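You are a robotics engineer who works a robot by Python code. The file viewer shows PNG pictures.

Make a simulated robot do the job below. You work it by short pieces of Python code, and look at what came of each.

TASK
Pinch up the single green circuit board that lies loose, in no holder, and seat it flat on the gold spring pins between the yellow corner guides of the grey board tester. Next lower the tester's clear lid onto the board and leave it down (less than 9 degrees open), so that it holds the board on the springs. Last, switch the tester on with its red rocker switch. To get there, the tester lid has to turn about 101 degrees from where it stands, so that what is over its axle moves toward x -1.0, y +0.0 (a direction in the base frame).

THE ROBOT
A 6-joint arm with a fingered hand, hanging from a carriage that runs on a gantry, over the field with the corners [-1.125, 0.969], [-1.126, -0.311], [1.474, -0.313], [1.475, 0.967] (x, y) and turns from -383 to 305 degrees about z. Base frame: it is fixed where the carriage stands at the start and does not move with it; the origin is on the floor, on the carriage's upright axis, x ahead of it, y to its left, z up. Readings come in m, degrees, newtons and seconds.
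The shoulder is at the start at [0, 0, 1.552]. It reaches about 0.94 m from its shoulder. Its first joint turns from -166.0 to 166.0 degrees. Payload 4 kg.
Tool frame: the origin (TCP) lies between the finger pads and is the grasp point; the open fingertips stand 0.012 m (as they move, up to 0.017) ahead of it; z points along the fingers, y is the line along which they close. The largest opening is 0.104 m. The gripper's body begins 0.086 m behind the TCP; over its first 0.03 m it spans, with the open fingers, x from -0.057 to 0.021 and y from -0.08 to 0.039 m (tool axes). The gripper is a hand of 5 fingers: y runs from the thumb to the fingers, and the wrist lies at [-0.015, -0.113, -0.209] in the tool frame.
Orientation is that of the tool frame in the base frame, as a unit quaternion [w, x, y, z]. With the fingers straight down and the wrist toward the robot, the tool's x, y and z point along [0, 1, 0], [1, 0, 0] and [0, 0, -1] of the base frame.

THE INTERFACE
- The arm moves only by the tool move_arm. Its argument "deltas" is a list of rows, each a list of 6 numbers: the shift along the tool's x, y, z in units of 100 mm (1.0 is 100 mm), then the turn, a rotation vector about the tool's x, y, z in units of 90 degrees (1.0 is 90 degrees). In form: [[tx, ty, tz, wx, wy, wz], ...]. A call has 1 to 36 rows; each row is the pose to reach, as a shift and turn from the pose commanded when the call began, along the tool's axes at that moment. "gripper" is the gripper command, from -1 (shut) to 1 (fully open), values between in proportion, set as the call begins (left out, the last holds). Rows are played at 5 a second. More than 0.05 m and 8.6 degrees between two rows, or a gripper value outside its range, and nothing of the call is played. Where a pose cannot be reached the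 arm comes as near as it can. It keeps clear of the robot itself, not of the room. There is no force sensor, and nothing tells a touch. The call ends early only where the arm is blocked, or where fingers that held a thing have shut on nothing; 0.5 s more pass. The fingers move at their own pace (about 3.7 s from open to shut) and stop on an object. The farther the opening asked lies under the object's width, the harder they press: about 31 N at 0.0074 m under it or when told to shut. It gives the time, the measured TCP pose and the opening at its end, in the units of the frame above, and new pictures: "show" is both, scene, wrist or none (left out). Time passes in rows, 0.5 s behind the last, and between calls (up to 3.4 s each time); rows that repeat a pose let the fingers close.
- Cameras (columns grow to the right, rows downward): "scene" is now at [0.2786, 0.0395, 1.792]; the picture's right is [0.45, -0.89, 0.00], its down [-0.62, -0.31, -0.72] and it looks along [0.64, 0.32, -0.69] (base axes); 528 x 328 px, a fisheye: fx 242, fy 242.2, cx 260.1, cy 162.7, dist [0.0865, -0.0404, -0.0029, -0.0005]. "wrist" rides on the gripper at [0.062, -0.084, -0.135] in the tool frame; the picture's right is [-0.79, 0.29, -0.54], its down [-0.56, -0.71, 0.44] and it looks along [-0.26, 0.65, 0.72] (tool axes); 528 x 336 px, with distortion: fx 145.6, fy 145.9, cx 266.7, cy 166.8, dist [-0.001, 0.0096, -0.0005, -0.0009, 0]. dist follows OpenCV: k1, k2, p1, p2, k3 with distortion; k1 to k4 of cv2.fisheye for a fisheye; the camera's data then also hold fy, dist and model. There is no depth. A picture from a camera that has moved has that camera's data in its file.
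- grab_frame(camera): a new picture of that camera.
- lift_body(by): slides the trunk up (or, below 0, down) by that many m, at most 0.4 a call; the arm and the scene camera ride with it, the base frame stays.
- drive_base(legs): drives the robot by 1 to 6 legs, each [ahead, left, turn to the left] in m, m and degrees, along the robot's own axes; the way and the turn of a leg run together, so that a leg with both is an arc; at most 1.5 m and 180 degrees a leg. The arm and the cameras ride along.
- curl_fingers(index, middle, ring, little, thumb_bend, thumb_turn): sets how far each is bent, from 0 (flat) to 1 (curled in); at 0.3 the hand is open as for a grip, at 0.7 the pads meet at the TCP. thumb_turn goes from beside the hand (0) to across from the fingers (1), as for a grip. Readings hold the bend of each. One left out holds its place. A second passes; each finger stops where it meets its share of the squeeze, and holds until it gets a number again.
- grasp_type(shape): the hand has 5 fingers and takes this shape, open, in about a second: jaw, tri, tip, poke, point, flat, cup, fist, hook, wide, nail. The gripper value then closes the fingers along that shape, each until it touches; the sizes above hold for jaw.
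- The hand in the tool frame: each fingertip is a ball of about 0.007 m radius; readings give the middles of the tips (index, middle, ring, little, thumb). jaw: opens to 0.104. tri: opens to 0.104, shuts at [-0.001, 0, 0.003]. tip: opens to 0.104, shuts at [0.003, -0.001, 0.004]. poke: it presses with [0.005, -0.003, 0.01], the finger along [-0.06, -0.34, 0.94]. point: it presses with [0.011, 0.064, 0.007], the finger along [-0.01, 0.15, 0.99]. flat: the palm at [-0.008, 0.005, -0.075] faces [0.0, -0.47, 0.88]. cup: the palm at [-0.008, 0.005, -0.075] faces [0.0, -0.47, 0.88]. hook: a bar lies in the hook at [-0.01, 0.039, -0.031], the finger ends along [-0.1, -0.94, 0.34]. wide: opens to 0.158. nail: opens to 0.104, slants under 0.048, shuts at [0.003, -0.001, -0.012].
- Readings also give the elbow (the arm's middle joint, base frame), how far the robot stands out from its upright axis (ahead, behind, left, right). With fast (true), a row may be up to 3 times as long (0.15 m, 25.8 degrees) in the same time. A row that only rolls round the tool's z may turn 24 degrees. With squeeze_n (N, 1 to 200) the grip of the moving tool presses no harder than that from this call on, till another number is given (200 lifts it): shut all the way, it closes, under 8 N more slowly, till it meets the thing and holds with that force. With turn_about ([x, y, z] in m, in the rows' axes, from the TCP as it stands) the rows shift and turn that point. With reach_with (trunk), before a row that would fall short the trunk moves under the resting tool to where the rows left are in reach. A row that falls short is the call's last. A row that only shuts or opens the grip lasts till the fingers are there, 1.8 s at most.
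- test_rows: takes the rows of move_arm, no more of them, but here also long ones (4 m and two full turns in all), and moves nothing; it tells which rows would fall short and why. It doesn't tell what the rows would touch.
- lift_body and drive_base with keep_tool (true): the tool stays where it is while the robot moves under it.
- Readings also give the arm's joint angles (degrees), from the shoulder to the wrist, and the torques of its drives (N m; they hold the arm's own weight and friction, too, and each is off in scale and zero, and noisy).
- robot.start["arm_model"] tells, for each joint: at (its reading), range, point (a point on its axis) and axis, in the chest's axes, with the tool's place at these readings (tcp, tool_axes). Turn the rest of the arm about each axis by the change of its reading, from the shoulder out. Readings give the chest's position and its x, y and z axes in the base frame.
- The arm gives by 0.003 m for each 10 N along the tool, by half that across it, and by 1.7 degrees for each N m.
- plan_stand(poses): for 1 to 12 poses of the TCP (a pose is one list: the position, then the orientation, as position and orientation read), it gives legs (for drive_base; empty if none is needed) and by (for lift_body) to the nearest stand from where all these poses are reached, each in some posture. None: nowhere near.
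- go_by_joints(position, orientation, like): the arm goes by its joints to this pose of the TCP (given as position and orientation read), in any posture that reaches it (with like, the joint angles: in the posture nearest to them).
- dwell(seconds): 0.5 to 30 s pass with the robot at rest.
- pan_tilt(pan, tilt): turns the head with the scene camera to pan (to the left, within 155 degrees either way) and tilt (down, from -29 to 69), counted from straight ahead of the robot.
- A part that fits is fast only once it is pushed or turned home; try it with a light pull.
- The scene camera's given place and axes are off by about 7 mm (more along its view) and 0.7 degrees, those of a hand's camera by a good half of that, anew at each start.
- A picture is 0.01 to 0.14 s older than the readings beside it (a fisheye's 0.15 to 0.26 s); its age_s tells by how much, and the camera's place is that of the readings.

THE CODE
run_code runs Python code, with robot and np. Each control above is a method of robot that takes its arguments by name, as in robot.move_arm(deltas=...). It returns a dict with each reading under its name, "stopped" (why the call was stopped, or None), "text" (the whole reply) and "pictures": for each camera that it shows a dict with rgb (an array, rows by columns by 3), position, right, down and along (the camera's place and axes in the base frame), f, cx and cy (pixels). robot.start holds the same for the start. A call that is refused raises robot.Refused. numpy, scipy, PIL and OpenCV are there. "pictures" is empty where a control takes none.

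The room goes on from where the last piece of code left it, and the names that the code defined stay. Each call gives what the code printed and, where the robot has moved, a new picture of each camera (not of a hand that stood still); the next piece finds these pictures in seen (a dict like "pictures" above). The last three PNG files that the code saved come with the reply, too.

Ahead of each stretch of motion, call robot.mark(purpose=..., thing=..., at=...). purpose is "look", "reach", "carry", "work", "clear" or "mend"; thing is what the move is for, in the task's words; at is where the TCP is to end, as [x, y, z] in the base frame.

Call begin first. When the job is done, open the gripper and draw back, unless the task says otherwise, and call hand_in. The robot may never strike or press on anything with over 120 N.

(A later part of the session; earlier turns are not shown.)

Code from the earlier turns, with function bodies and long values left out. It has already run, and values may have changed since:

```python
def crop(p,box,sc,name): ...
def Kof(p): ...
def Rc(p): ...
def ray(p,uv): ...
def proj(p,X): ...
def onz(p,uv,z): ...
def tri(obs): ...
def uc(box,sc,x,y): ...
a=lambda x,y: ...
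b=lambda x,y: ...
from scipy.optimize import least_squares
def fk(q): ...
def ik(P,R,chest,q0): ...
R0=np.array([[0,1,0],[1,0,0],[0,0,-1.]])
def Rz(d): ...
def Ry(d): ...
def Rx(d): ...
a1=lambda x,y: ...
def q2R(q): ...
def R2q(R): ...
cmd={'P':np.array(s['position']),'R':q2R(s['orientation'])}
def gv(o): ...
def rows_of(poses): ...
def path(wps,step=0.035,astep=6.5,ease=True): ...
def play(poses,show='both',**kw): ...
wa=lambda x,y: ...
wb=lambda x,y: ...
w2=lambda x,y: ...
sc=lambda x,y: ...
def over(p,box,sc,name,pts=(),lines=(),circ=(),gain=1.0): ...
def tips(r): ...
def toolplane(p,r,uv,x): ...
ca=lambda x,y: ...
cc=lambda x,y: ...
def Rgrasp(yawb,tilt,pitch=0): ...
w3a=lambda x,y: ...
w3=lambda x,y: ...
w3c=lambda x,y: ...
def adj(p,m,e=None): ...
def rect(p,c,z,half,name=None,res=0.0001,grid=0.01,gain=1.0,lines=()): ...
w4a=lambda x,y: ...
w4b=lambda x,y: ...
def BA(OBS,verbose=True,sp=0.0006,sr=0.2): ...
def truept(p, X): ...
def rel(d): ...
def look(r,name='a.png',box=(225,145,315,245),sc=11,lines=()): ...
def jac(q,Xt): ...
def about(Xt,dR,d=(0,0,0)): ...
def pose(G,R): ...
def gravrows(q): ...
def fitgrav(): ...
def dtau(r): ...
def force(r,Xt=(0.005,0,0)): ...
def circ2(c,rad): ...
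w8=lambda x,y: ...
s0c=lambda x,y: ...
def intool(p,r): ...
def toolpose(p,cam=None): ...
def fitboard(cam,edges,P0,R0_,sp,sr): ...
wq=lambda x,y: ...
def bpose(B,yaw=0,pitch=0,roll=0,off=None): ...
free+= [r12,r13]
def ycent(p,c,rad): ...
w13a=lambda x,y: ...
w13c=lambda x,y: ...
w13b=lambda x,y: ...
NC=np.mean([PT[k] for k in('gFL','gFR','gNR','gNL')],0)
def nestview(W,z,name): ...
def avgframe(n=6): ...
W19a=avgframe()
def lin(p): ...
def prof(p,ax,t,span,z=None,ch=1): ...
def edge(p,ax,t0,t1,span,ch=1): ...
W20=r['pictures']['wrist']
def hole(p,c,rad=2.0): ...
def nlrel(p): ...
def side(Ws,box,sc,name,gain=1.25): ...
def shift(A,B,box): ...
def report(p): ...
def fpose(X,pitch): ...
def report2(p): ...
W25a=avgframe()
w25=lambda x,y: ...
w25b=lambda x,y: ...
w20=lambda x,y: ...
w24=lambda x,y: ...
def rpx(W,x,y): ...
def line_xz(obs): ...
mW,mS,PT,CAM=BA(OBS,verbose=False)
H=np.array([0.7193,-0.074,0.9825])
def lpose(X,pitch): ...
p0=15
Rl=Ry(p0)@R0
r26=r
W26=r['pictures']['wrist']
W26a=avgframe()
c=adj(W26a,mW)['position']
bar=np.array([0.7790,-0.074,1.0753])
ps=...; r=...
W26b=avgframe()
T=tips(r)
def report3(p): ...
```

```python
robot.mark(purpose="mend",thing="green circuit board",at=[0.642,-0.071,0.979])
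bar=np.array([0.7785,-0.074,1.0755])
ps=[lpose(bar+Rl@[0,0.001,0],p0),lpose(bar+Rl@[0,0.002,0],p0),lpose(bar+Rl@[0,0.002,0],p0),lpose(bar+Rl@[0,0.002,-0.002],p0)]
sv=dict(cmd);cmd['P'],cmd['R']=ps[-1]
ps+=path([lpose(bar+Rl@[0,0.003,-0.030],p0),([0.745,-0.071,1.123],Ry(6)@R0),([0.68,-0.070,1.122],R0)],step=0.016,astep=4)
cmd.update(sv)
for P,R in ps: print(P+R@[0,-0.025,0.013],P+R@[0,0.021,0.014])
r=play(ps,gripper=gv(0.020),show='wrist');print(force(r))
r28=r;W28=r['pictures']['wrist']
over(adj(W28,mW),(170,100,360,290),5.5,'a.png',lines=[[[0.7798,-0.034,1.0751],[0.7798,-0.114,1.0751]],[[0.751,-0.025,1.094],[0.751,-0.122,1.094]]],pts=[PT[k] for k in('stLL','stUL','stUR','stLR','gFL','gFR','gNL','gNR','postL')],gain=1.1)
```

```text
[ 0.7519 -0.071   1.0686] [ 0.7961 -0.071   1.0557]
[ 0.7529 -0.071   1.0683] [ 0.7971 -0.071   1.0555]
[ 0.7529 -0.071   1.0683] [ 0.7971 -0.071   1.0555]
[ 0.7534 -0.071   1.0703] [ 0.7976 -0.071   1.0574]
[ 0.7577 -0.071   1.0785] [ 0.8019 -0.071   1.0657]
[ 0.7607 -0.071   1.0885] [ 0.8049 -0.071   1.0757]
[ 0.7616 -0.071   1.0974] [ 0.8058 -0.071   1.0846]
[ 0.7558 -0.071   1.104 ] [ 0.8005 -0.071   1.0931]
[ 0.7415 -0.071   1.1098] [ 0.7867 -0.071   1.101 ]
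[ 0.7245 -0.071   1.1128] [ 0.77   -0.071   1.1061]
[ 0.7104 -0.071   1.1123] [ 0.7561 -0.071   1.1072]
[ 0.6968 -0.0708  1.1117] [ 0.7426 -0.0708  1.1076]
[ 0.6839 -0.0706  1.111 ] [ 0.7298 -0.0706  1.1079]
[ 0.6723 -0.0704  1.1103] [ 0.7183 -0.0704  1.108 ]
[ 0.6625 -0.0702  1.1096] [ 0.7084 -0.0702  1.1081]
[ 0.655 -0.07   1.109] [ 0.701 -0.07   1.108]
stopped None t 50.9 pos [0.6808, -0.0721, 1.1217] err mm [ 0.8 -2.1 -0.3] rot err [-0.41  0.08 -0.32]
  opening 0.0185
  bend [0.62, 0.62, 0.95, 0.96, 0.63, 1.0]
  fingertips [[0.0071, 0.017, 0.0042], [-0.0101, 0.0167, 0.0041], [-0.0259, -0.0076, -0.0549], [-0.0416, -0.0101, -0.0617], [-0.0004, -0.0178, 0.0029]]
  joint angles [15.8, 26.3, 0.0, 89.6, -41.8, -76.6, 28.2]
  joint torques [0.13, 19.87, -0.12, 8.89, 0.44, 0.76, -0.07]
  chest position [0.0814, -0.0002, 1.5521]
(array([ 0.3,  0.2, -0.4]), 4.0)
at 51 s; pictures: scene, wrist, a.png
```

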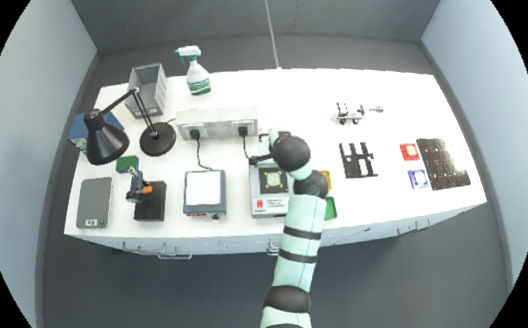

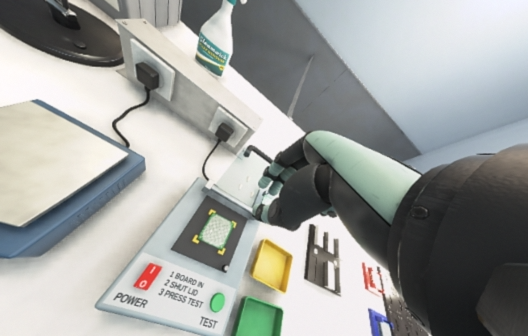

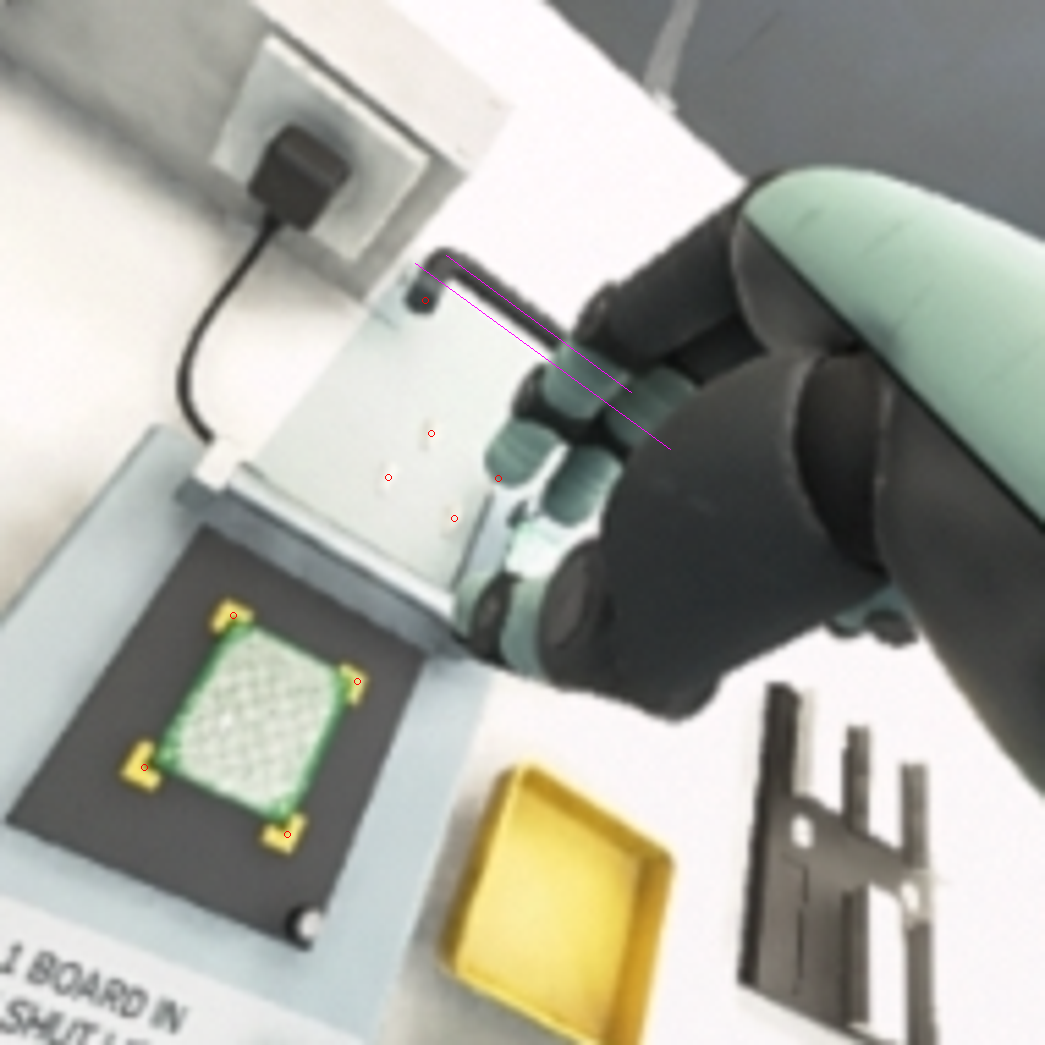

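```python
free.append(r28);gp=fitgrav()
Rn=Ry(-1.5)@R0
ps=path([([0.645,-0.070,1.075],Rn),([0.640,-0.0702,1.02],Rn),([0.6465,-0.0703,0.984],Rn)],step=0.017)
r=play(ps,gripper=gv(0.075));print(force(r),dtau(r))
r29=r;W29a=avgframe();T=tips(r);print(T[[0,1,4]])
rect(adj(W29a,mW),NC+[0.005,0,0],NC[2],0.06,'a.png',lines=[circ2(T[i],.007) for i in(0,1,4)])
over(adj(W29a,mW),(205,100,345,270),6.5,'b.png',circ=[(T[i],.007) for i in (0,1,4)])
def report4(p):
    ox=edge(p,0,-34,-24,(22,25),0);fx=edge(p,0,35,25,(23,26),0);c=(ox+fx)/2
    print('c',round(c,2),'guide len',round(fx-ox,2),'far',[round(edge(p,0,c+29,c+19,sp)-c,2) for sp in((6,12),(-4,4),(-14,-6))],'near',[round(edge(p,0,c-29,c-20,sp)-c,2) for sp in((6,12),(-4,4),(-14,-6))])
report4(W29a)
```

```text
stopped None t 53.6 pos [0.6471, -0.0719, 0.9834] err mm [ 0.6 -1.6 -0.6] rot err [-0.4  -0.04 -0.33]
  opening 0.0774
  bend [0.41, 0.41, 0.95, 0.96, 0.4, 0.99]
  fingertips [[0.0101, 0.0439, 0.0046], [-0.0099, 0.0438, 0.0035], [-0.0259, -0.0076, -0.0549], [-0.0416, -0.0101, -0.0617], [-0.0004, -0.0444, 0.0031]]
  joint angles [13.3, 14.3, 0.0, 81.0, -14.1, -56.5, 1.4]
  joint torques [-0.43, 15.33, 0.28, 10.3, 0.13, 0.97, -0.16]
  chest position [0.0815, -0.0002, 1.5521]
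(array([0. , 0. , 0.5]), 4.5) [-0.2293 -1.0496  0.2791  0.2235  0.0956  0.0357 -0.0497]
[[ 0.6912 -0.0621  0.9799]
 [ 0.6909 -0.0821  0.9811]
 [ 0.6028 -0.0721  0.9791]]
c 0.56 guide len 57.63 far [25.38, 25.12, 26.24] near [-22.81, -22.81, -22.59]
at 54 s; pictures: scene, wrist, a.png, b.png
```

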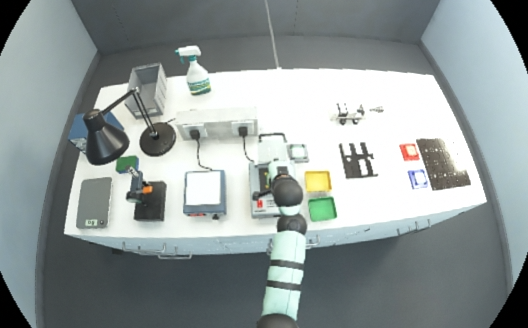

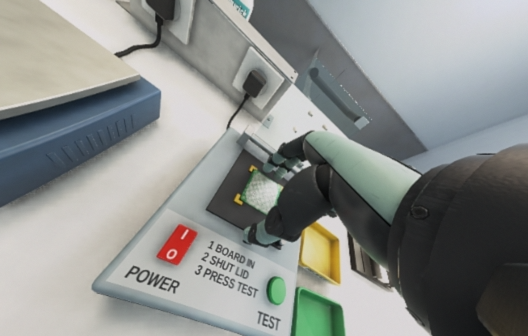

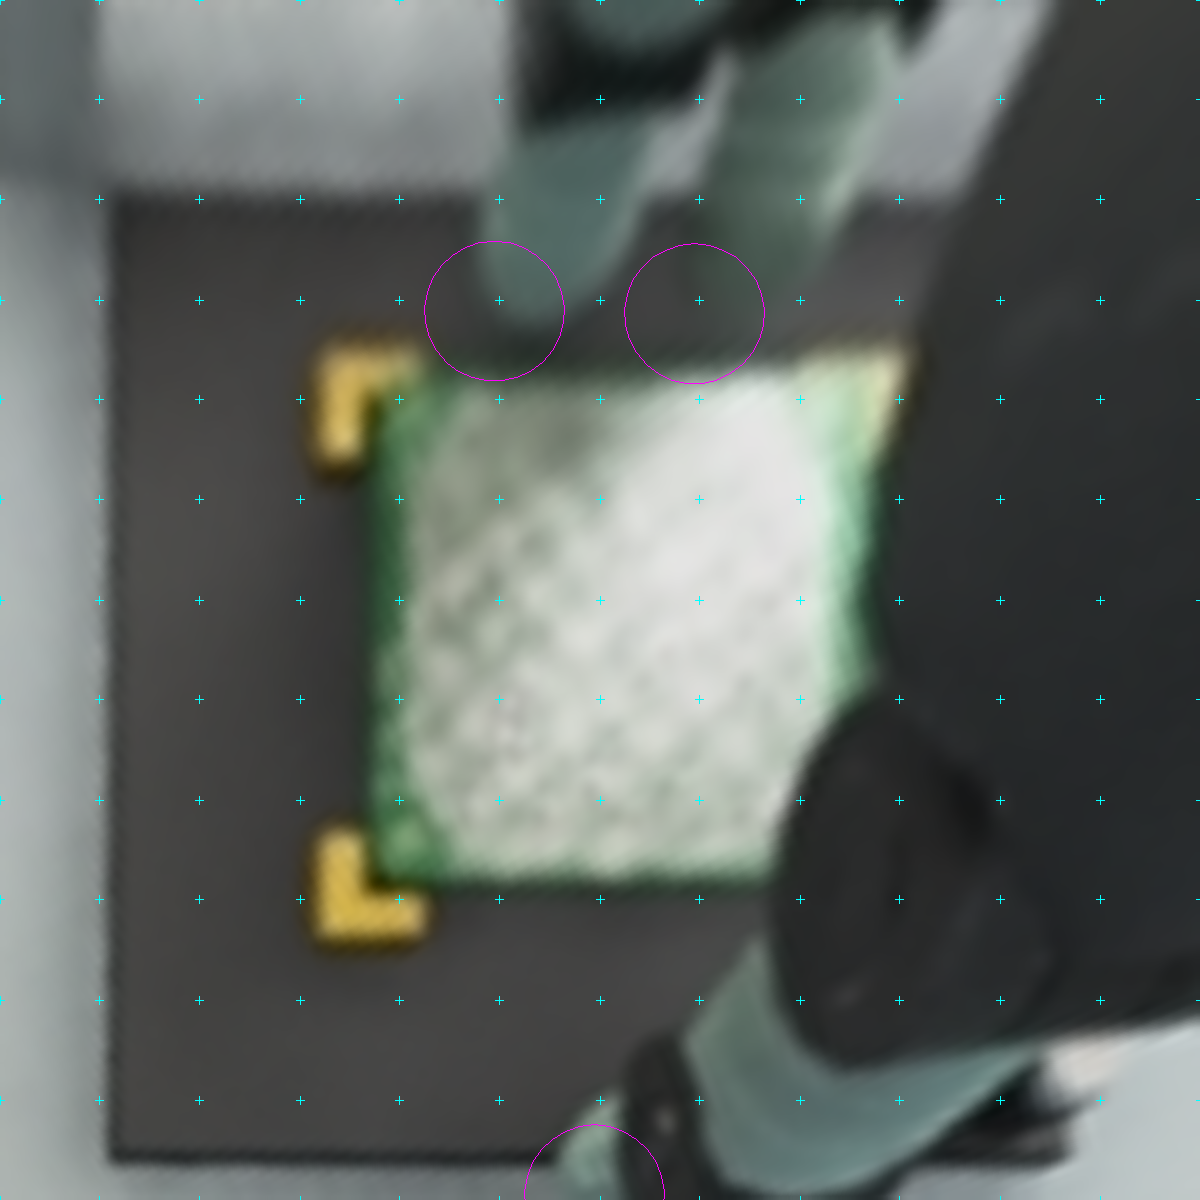

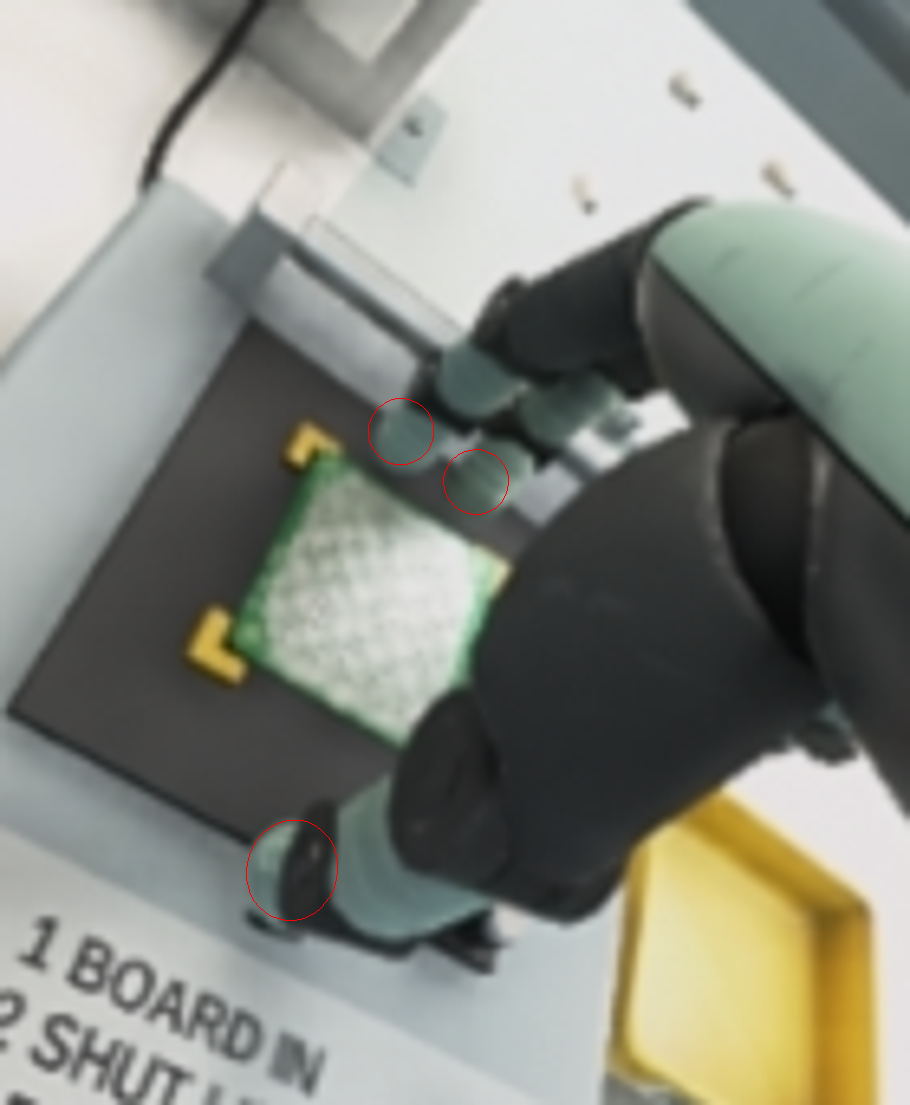

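```python
free.append(r29);gp=fitgrav()
r=play([rel([0.0005,0,-0.003]),rel([0,0,-0.0045]),rel([-0.002,0,-0.0045]),rel([-0.004,0,-0.0045]),rel([-0.0052,0,-0.0045])]);print(force(r),dtau(r))
r30=r;W30a=avgframe();T=tips(r);print(T[[0,1,4]])
rect(adj(W30a,mW),NC+[0.005,0,0],NC[2],0.06,'a.png',lines=[circ2(T[i],.007) for i in(0,1,4)])
report4(W30a)
```

```text
stopped None t 54.9 pos [0.6409, -0.0706, 0.9798] err mm [-0.4 -0.3  0.3] rot err [-0.4  -0.2  -0.33]
  opening 0.0775
  bend [0.41, 0.41, 0.95, 0.96, 0.4, 0.99]
  fingertips [[0.0101, 0.0439, 0.0046], [-0.0099, 0.0438, 0.0035], [-0.0259, -0.0076, -0.0549], [-0.0416, -0.0101, -0.0617], [-0.0004, -0.0444, 0.0031]]
  joint angles [13.3, 13.6, 0.0, 81.3, -13.9, -56.0, 1.1]
  joint torques [0.32, 14.92, -0.19, 10.05, -0.04, 0.79, -0.05]
  chest position [0.0815, -0.0002, 1.5521]
(array([ 1.3,  0.1, -0.2]), 4.0) [ 0.535  -1.0969 -0.1912 -0.0138 -0.0794 -0.1506  0.0637]
[[ 0.685  -0.0608  0.9764]
 [ 0.6847 -0.0808  0.9777]
 [ 0.5966 -0.0708  0.9754]]
c 0.25 guide len 57.5 far [21.63, 22.13, 22.75] near [-24.05, -24.16, -23.71]
at 55 s; pictures: scene, wrist, a.png
```

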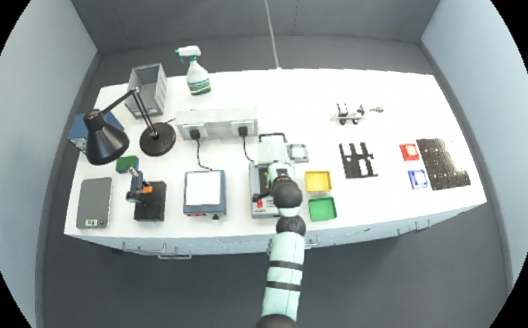

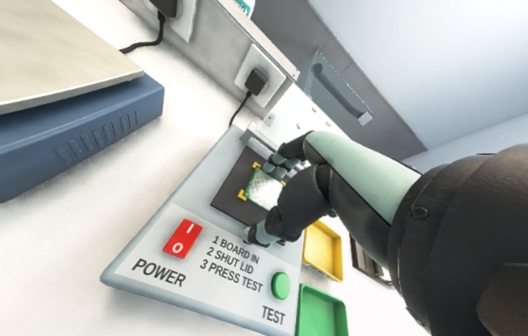

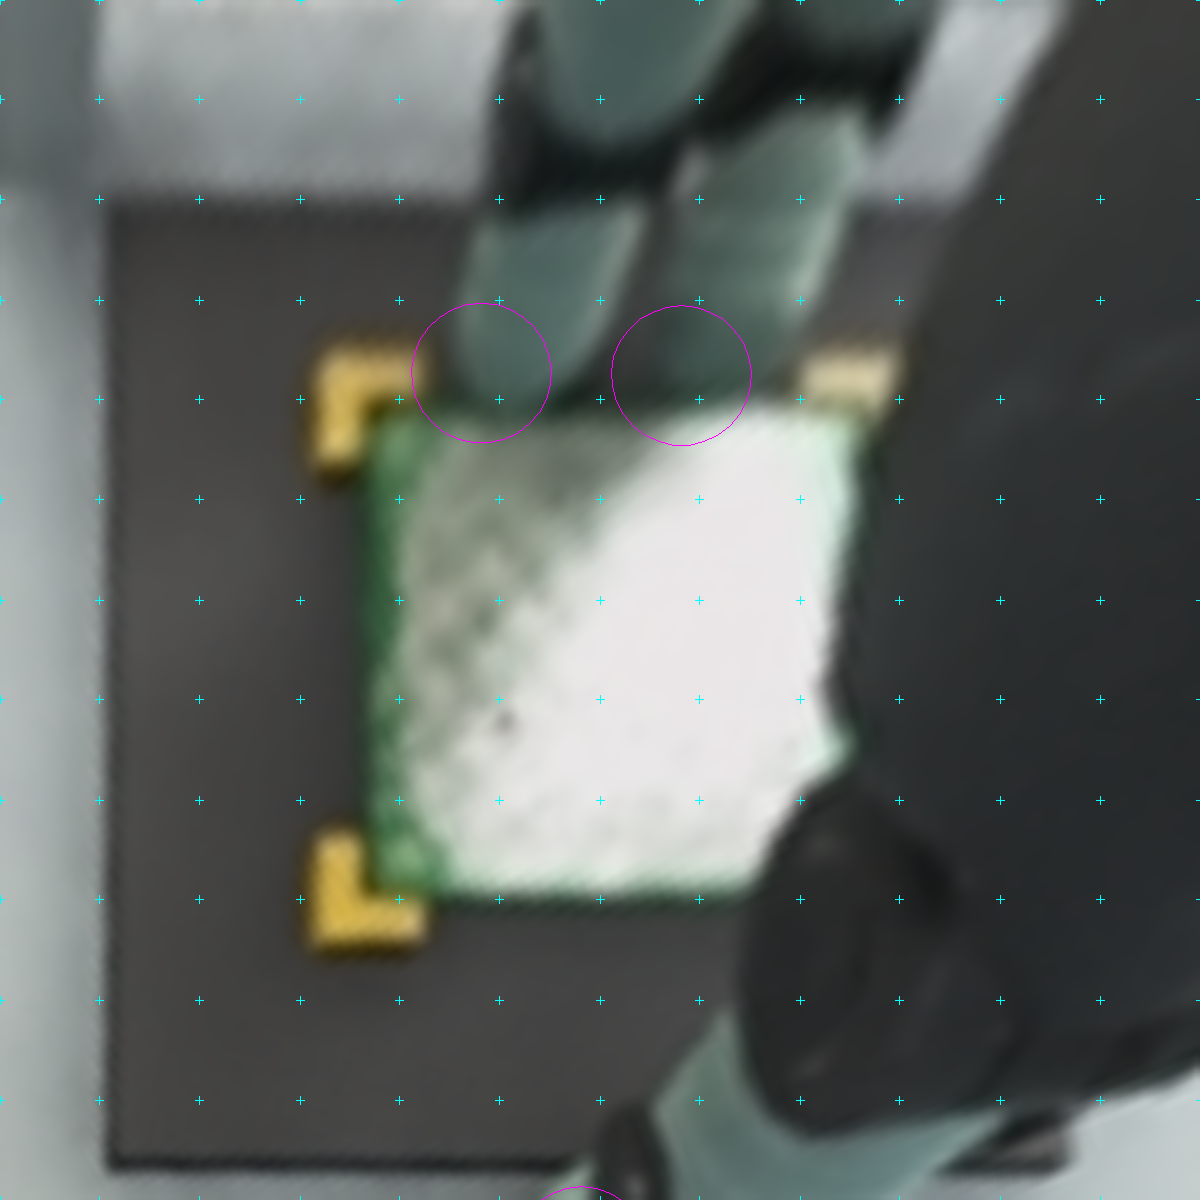

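```python
robot.mark(purpose="reach",thing="tester's clear lid",at=[0.780,-0.072,1.075])
bar=np.array([0.7782,-0.074,1.0758])
ps=[rel([0.0005,0,0.005])]
sv=dict(cmd);cmd['P'],cmd['R']=ps[-1]
ps+=path([([0.641,-0.070,1.03],Rn),([0.655,-0.070,1.092],R0),([0.70,-0.070,1.123],Ry(2)@R0),([0.75,-0.071,1.123],Ry(7)@R0),lpose(bar+Rl@[0,0.003,-0.030],p0),lpose(bar+Rl@[0,0.002,-0.001],p0)],step=0.018,astep=4)
cmd.update(sv)
print(len(ps))
for P,R in ps[-10:]: print(P+R@[0,-0.025,0.013],P+R@[0,0.021,0.014])
r=play(ps,gripper=gv(0.020));print(force(r),dtau(r))
r31=r;W31a=avgframe();T=tips(r)
report3(W31a)
rect(adj(W31a,mW),NC,NC[2],0.05,'b.png')
over(adj(W31a,mW),(190,140,340,280),7,'a.png',circ=[(T[i],.007) for i in (0,1,4)],lines=[[bar+[0,.04,0],bar-[0,.04,0]],[[0.751,-0.025,1.094],[0.751,-0.122,1.094]]],gain=1.1)
```

```text
21
[ 0.6721 -0.07    1.1107] [ 0.718  -0.07    1.1082]
[ 0.6886 -0.0702  1.1115] [ 0.7345 -0.0702  1.1077]
[ 0.706  -0.0707  1.1123] [ 0.7518 -0.0707  1.1072]
[ 0.7223 -0.071   1.1131] [ 0.7679 -0.071   1.1066]
[ 0.7391 -0.071   1.1114] [ 0.7843 -0.071   1.1027]
[ 0.7546 -0.071   1.1052] [ 0.7993 -0.071   1.0944]
[ 0.7613 -0.071   1.098 ] [ 0.8055 -0.071   1.0853]
[ 0.7606 -0.071   1.089 ] [ 0.8048 -0.071   1.0762]
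[ 0.7577 -0.071   1.0788] [ 0.8019 -0.071   1.066 ]
[ 0.7528 -0.071   1.0696] [ 0.797  -0.071   1.0567]
stopped None t 59.5 pos [0.7789, -0.0732, 1.0747] err mm [-1.5 -2.2 -1. ] rot err [-0.26 -0.29 -0.13]
  opening 0.0196
  bend [0.62, 0.63, 0.95, 0.96, 0.63, 1.0]
  fingertips [[0.007, 0.0167, 0.0038], [-0.0102, 0.0168, 0.0034], [-0.0259, -0.0076, -0.0549], [-0.0416, -0.0101, -0.0617], [-0.0003, -0.0186, 0.0034]]
  joint angles [8.5, 54.5, 0.0, 31.8, -6.7, -64.1, -1.8]
  joint torques [-0.29, 27.19, 0.03, 9.39, 0.06, 0.6, -0.14]
  chest position [0.0814, -0.0002, 1.5521]
(array([-0.4,  0.1, -0.1]), 2.1) [-0.075   0.5229  0.0288 -0.096   0.0977  0.0961 -0.0067]
c -0.6024999999999991 guide len 57.94 57.95 far [24.5, 24.6, 24.7] near [-23.1, -22.9, -22.9]
at 60 s; pictures: scene, wrist, b.png, a.png
```

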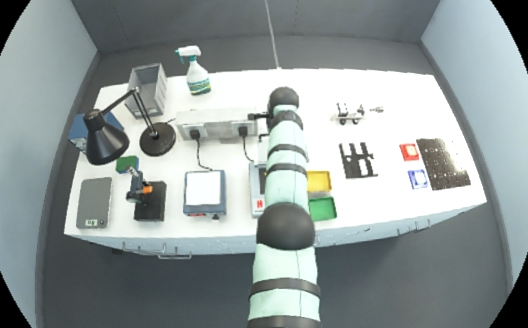

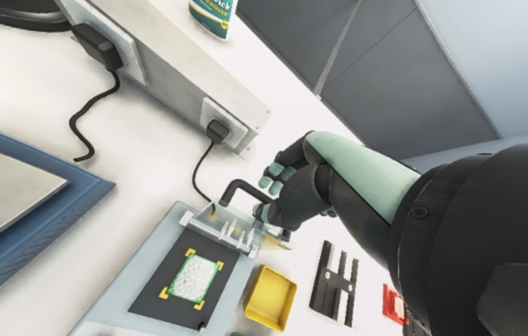

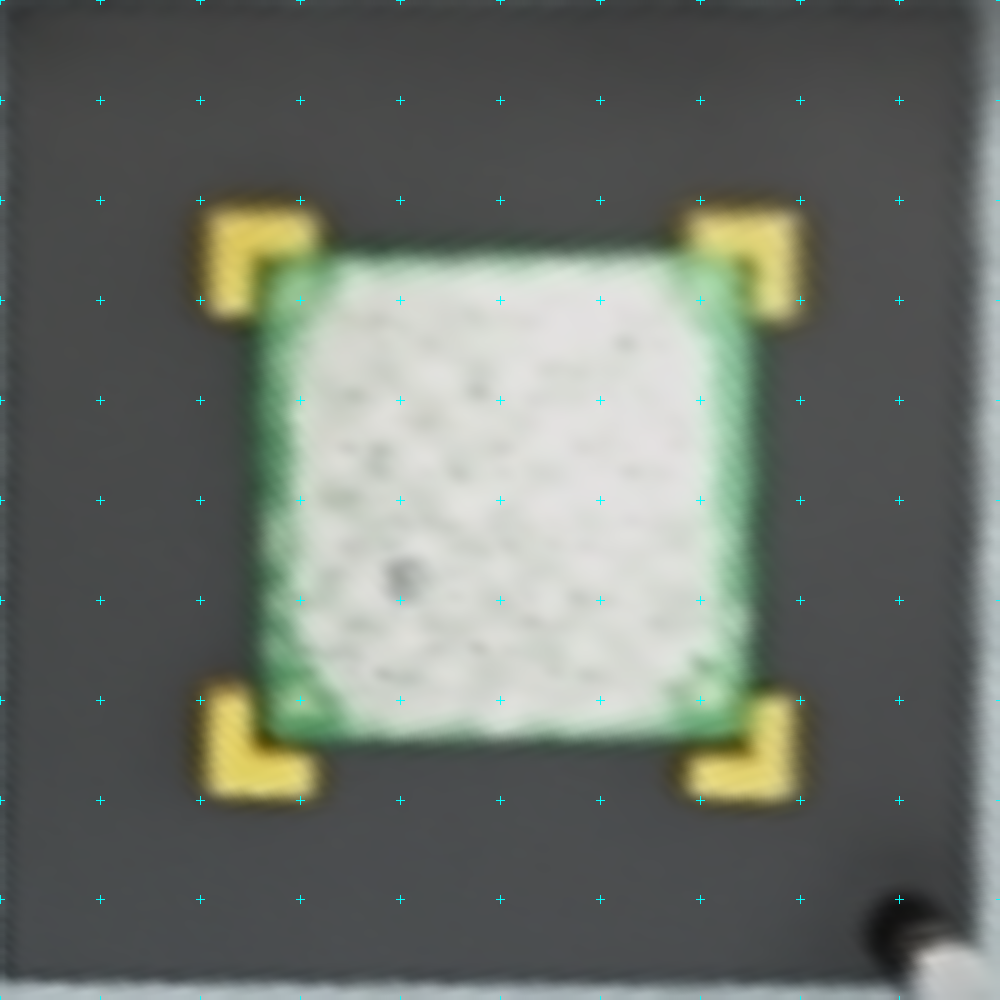

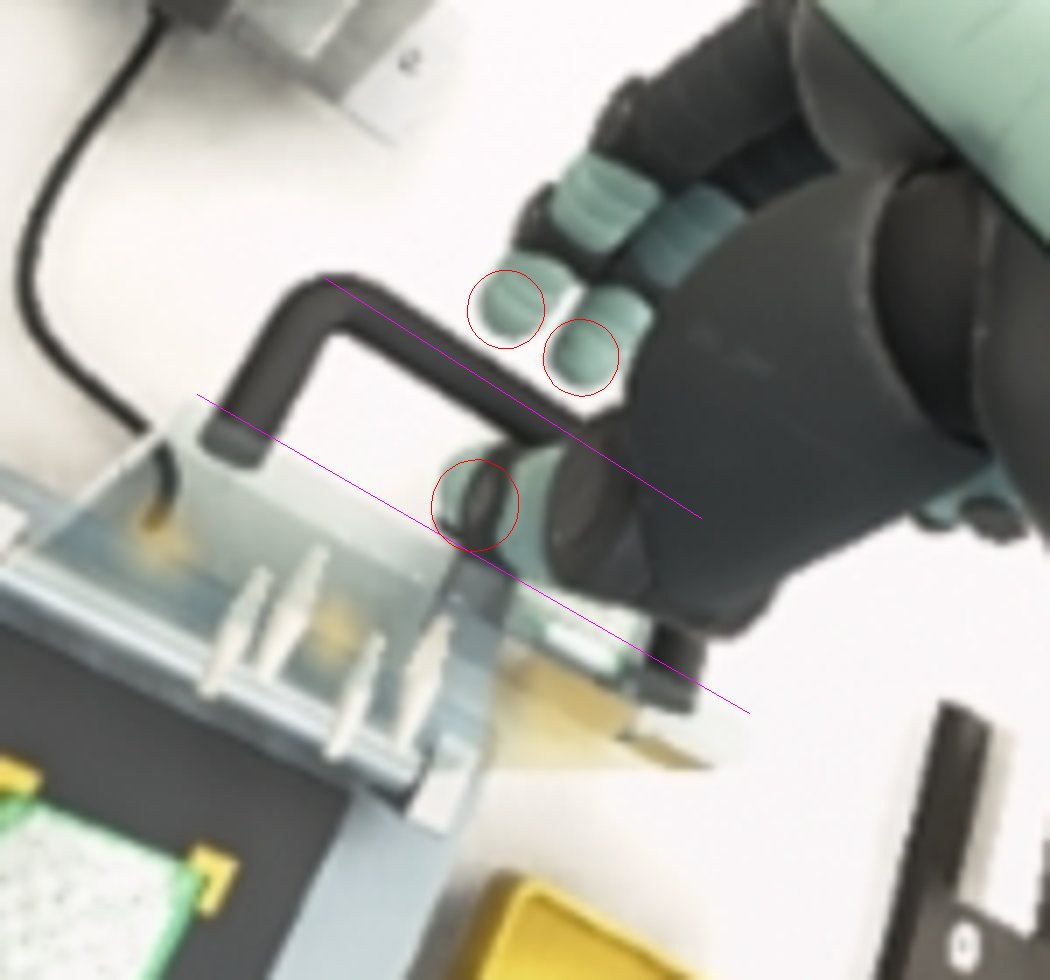

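```python
free.append(r31);gp=fitgrav()
bar=np.array([0.7778,-0.074,1.0762])
robot.mark(purpose="work",thing="tester's clear lid",at=[0.614,-0.072,1.017])
bt=np.array([-0.001,-0.002,0.0])
def arc(a_): return lpose(H+Ry(-a_)@(bar-H),p0-a_*45/104)
angs=[0,0,0,0,1.5,5,10,16,22,28,34,40,46,52,58,64,70,75,79,82]
ps=[arc(a_) for a_ in angs]
print(robot.test_rows(deltas=rows_of(ps+[arc(104)]))['text'])
r=play(ps,gripper=-1,squeeze_n=8)
r32=r;W32=r['pictures']['wrist'];print(force(r),dtau(r))
bar0=np.array([0.7798,-0.074,1.0751])
def lidlines(a_):
    f=lambda X:H+(np.array(X)-H)@Ry(-a_).T
    return [f([bar0+[0,.04,0],bar0-[0,.04,0]]),f([[0.7215,-0.025,0.982],[0.751,-0.025,1.094],[0.751,-0.122,1.094],[0.7215,-0.122,0.982]])]
T=tips(r)
over(adj(W32,mW),(170,100,360,290),5.5,'a.png',circ=[(T[i],.007) for i in (0,1,4)],lines=lidlines(83),gain=1.1)
```

```text
every row is in reach
fingertips at the last pose, as now bent (base frame): [[0.632, -0.065, 1.022], [0.632, -0.082, 1.022], [0.582, -0.098, 1.062], [0.575, -0.114, 1.066], [0.601, -0.072, 1.006]]
stopped None t 64.0 pos [0.6378, -0.0731, 1.0578] err mm [ 2.3 -2.1  3.9] rot err [-0.36 -0.45 -0.31]
  opening 0.0026
  bend [0.7, 0.7, 1.0, 1.0, 0.66, 1.0]
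  fingertips [[0.0066, 0.0049, 0.0045], [-0.0097, 0.0063, 0.0041], [-0.0267, -0.0045, -0.065], [-0.0425, -0.008, -0.0696], [-0.0004, -0.0122, 0.0028]]
  joint angles [16.8, 4.0, 0.0, 98.4, -19.3, -43.9, 4.4]
  joint torques [-0.27, 12.45, 0.08, 12.65, 0.17, 1.21, -0.07]
  chest position [0.0814, 0.0003, 1.5516]
(array([ 7.8, -0.2, -6.4]), 3.2) [-0.0506 -0.3542  0.0788  2.3646 -0.0186 -0.0601  0.0312]
at 64 s; pictures: scene, wrist, a.png
```

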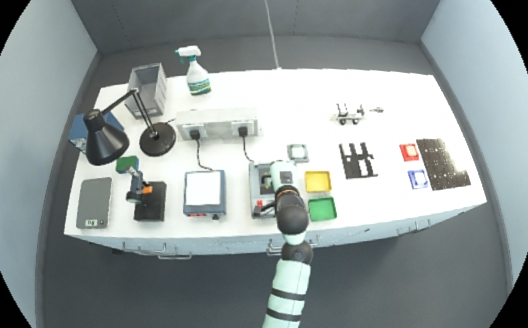

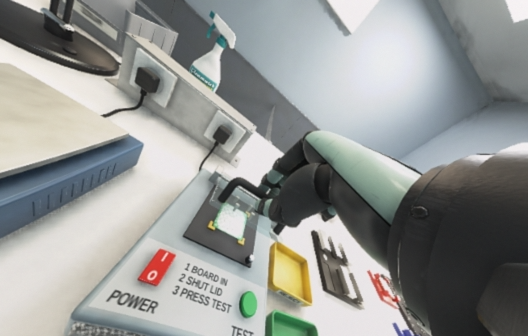

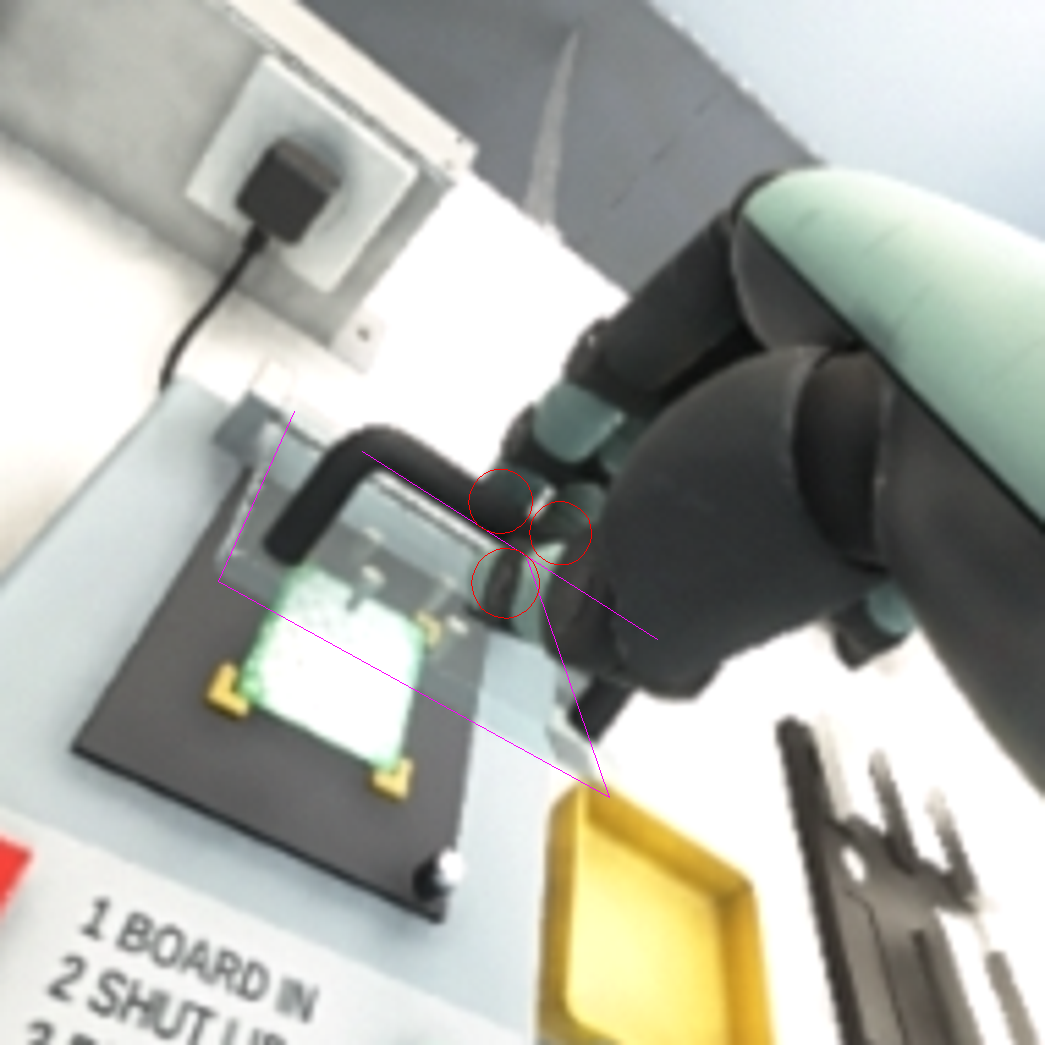

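```python
def arc2(a_,dr): v=Ry(-a_)@(bar-H);return lpose(H+v*(1+dr/np.linalg.norm(v)),p0-a_*45/104)
ps=[arc2(a_,dr) for a_,dr in((84,-0.001),(88,-0.0018),(92,-0.002),(95.5,-0.002),(98.5,-0.002),(100.5,-0.002),(102,-0.002))]
r=play(ps)
r33=r;W33=avgframe();print(force(r),dtau(r))
T=tips(r)
over(adj(W33,mW),(170,130,340,290),6.5,'a.png',circ=[(T[i],.007) for i in (0,1,4)],lines=lidlines(103),gain=1.1)
crop(W33,(170,130,340,290),6.5,'b.png')
```

```text
stopped None t 65.8 pos [0.6186, -0.0727, 1.0232] err mm [ 0.5 -1.7  3. ] rot err [-0.51 -0.27 -0.3 ]
  opening 0.0031
  bend [0.7, 0.71, 1.0, 1.0, 0.67, 1.0]
  fingertips [[0.0057, 0.0051, 0.0039], [-0.0102, 0.0046, 0.0026], [-0.0267, -0.0045, -0.065], [-0.0425, -0.008, -0.0696], [-0.0005, -0.0112, 0.002]]
  joint angles [18.3, -2.0, 0.0, 94.2, -18.1, -25.7, 0.2]
  joint torques [0.48, 9.47, 0.04, 10.61, 0.08, 1.32, -0.11]
  chest position [0.0812, 0.0003, 1.5516]
(array([ 4.4,  0.5, -2. ]), 1.9) [ 0.6994 -1.2099  0.0388  0.2479  0.0513 -0.05   -0.0136]
at 66 s; pictures: scene, wrist, a.png, b.png
```

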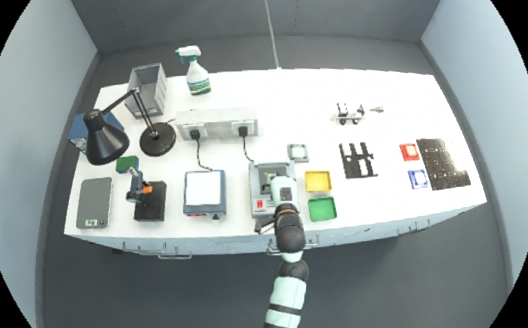

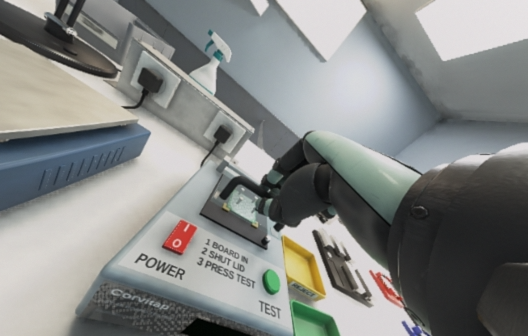

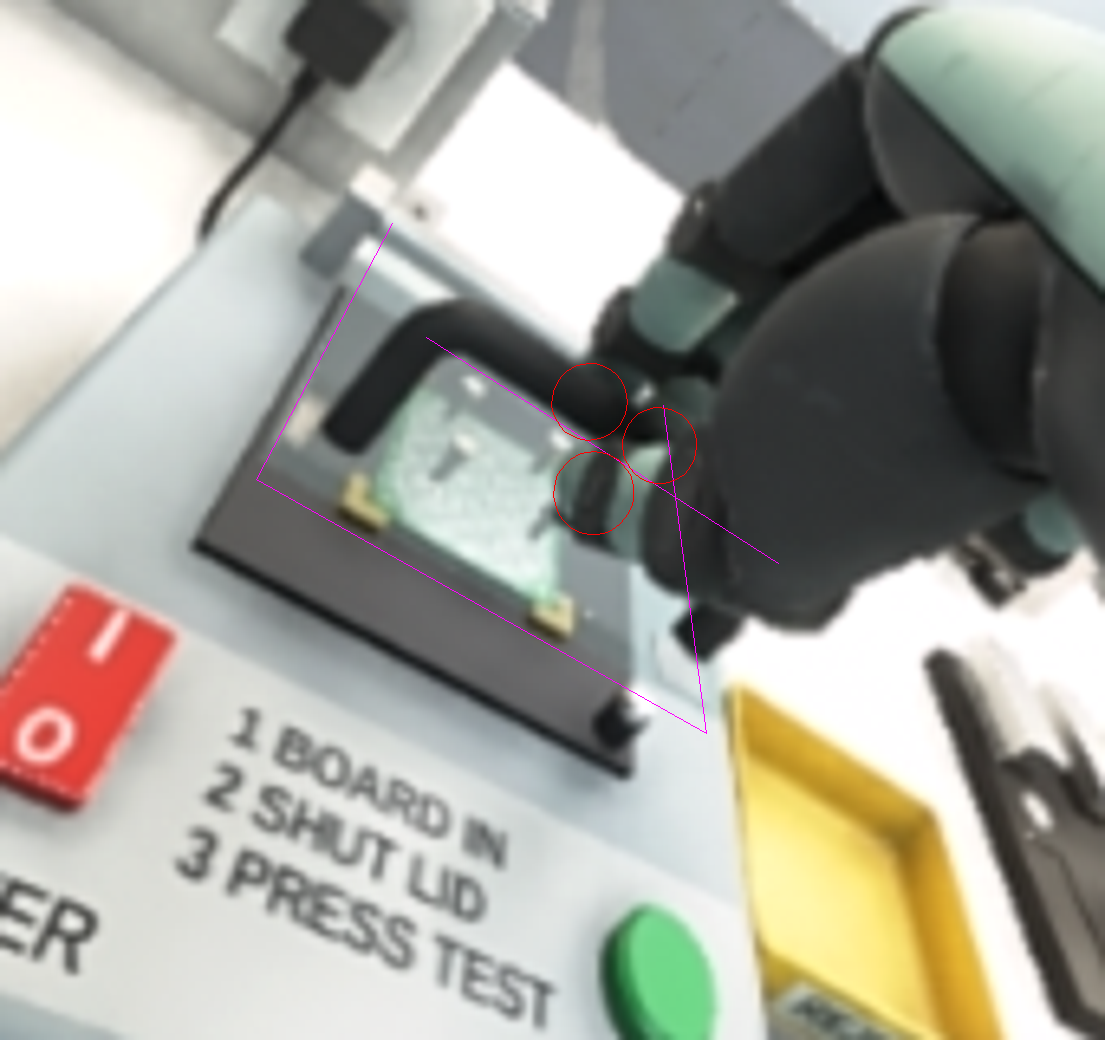

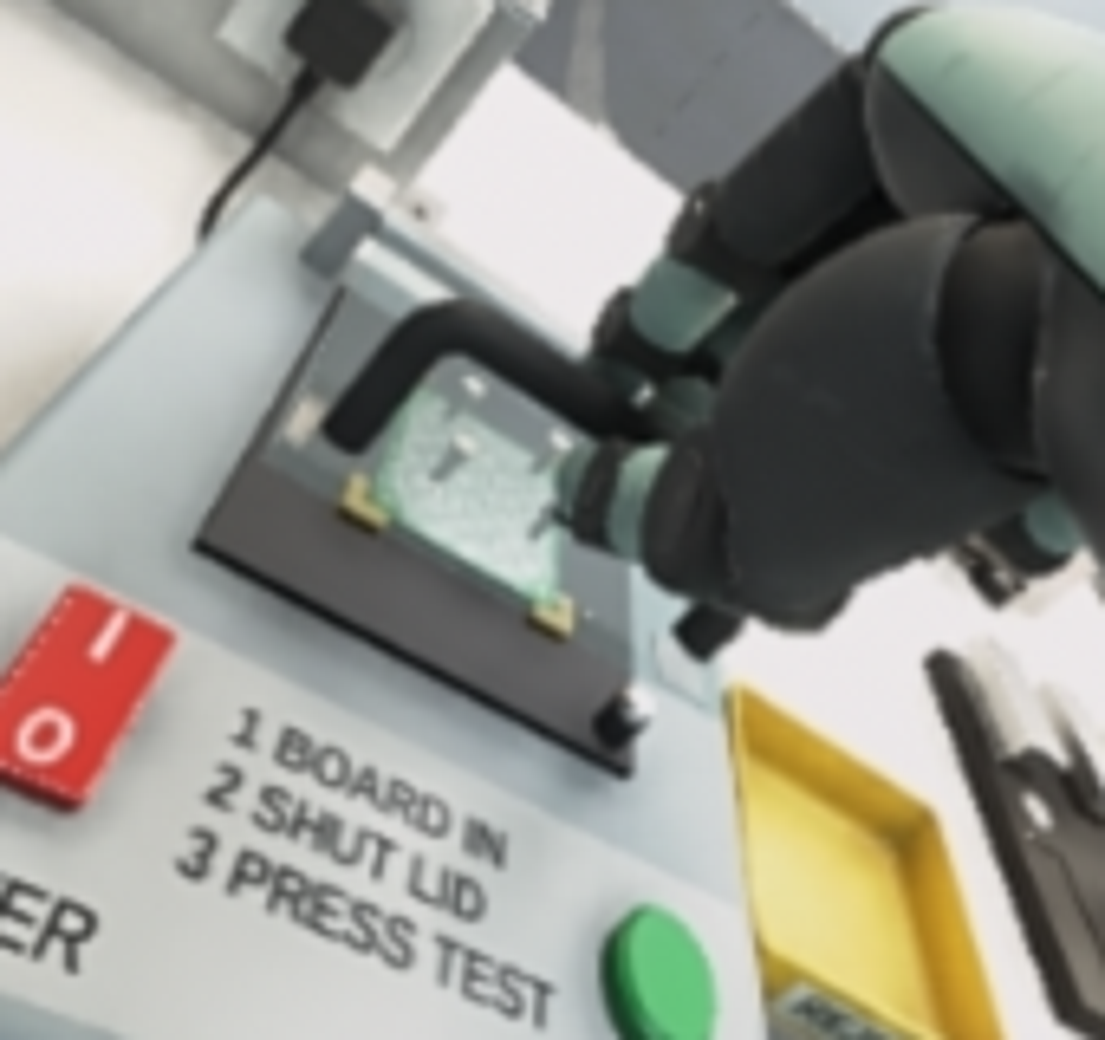

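```python
def lidfit(W,obs):
    c=adj(W,mW)
    f=lambda x:np.concatenate([proj(c,H+Ry(-x[0])@(X-H))-uv for X,uv in obs])
    so=least_squares(f,[98.]);return round(so.x[0],1),np.round(so.fun,1)
w33=lambda x,y:uc((170,130),6.5,x,y)
pR=PT['postL']+[0,-0.0797,0]
print(lidfit(W33,[(PT['postL'],w33(345,436)),(pR,w33(694,643))]))
print('stop post',tri([(adj(W33,mW),w33(637,707)),(CAM[id(W25a)],w25b(459,872)),(CAM[id(W20)],uc((215,110),7,457,1006))]))
c=adj(W33,mW);d=ray(c,w33(680,670));print('catch',c['position']+d*(-0.1165-c['position'][1])/d[1])
print(proj(c,[PT['gNL'],PT['gNR'],PT['I'],PT['btn']])-[w33(360,503),w33(553,618),w33(110,634),w33(667,985)])
```

```text
(np.float64(99.8), array([0.2, 0.2, 0.3, 0.3]))
stop post (array([ 0.6136, -0.1146,  0.9765]), [array([-0.1, -0. ]), array([0.3, 0.7]), array([-0.3, -0.6])])
catch [ 0.6153 -0.1165  0.9882]
[[-0.394   0.2908]
 [ 0.2415 -0.2001]
 [-1.5594  1.1184]
 [-0.6308  0.3374]]
at 66 s; pictures: none, as the robot has not moved
```

```python
ps=[arc2(a_,dr) for a_,dr in((104,-0.0025),(106,-0.003),(107.5,-0.003),(108.5,-0.003))]
r=play(ps)
r34=r;W34=avgframe();print(force(r),dtau(r))
crop(W34,(170,130,340,290),6.5,'b.png')
```

```text
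stopped None t 67.0 pos [0.6169, -0.0719, 1.0106] err mm [ 1.4 -0.9  2.3] rot err [-0.4  -0.08 -0.37]
  opening 0.0029
  bend [0.71, 0.71, 1.0, 1.0, 0.67, 1.0]
  fingertips [[0.0057, 0.0051, 0.0039], [-0.0097, 0.0031, 0.0027], [-0.0267, -0.0045, -0.065], [-0.0425, -0.008, -0.0696], [-0.0006, -0.0087, 0.0013]]
  joint angles [18.8, -2.8, 0.0, 91.1, -18.2, -19.4, -0.9]
  joint torques [-0.14, 9.26, -0.18, 9.58, -0.03, 1.02, -0.09]
  chest position [0.0812, 0.0003, 1.5516]
(array([0.9, 0. , 1.2]), 1.0) [ 0.0794 -1.0455 -0.1812 -0.7028  0.007  -0.3726  0.0057]
at 67 s; pictures: scene, wrist, b.png
```

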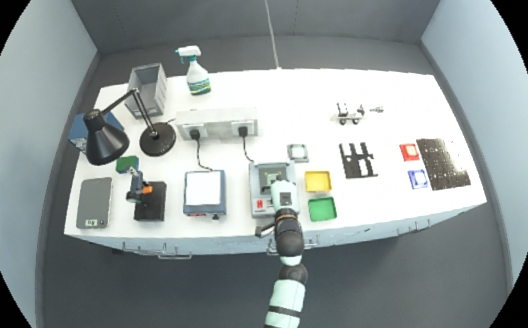

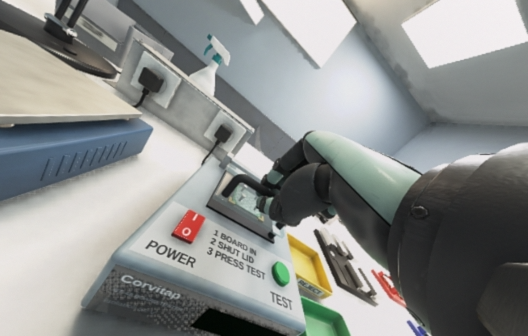

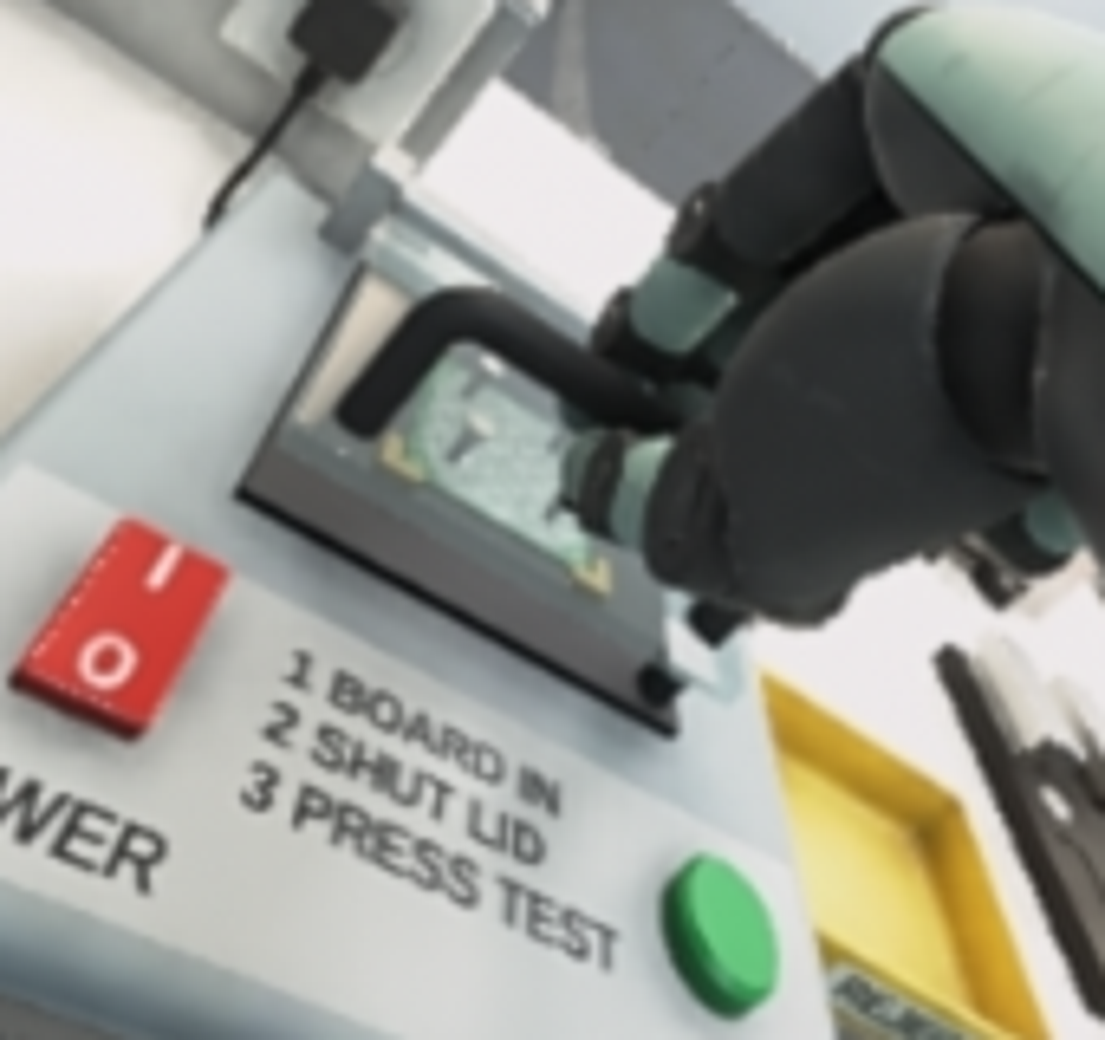

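```python
print(lidfit(W34,[(PT['postL'],w33(358,419)),(pR,w33(709,629))]))
c=adj(W34,mW)
print(proj(c,[PT['gNL'],PT['gNR'],PT['I'],PT['btn']])-[w33(400,458),w33(596,577),w33(164,564),w33(725,932)])
crop(W34,(255,205,300,250),22,'a.png')
P,R=toolpose(W34);print('bar in tool',R.T@(H+Ry(-104.5)@(bar0-H)-P))
```

```text
(np.float64(104.9), array([0.8, 0.7, 0.6, 0.5]))
[[-0.6891  1.154 ]
 [-0.363   0.6247]
 [-1.2517  2.1598]
 [ 0.3323  1.1452]]
bar in tool [-0.0007  0.0019 -0.0072]
at 67 s; pictures: a.png
```

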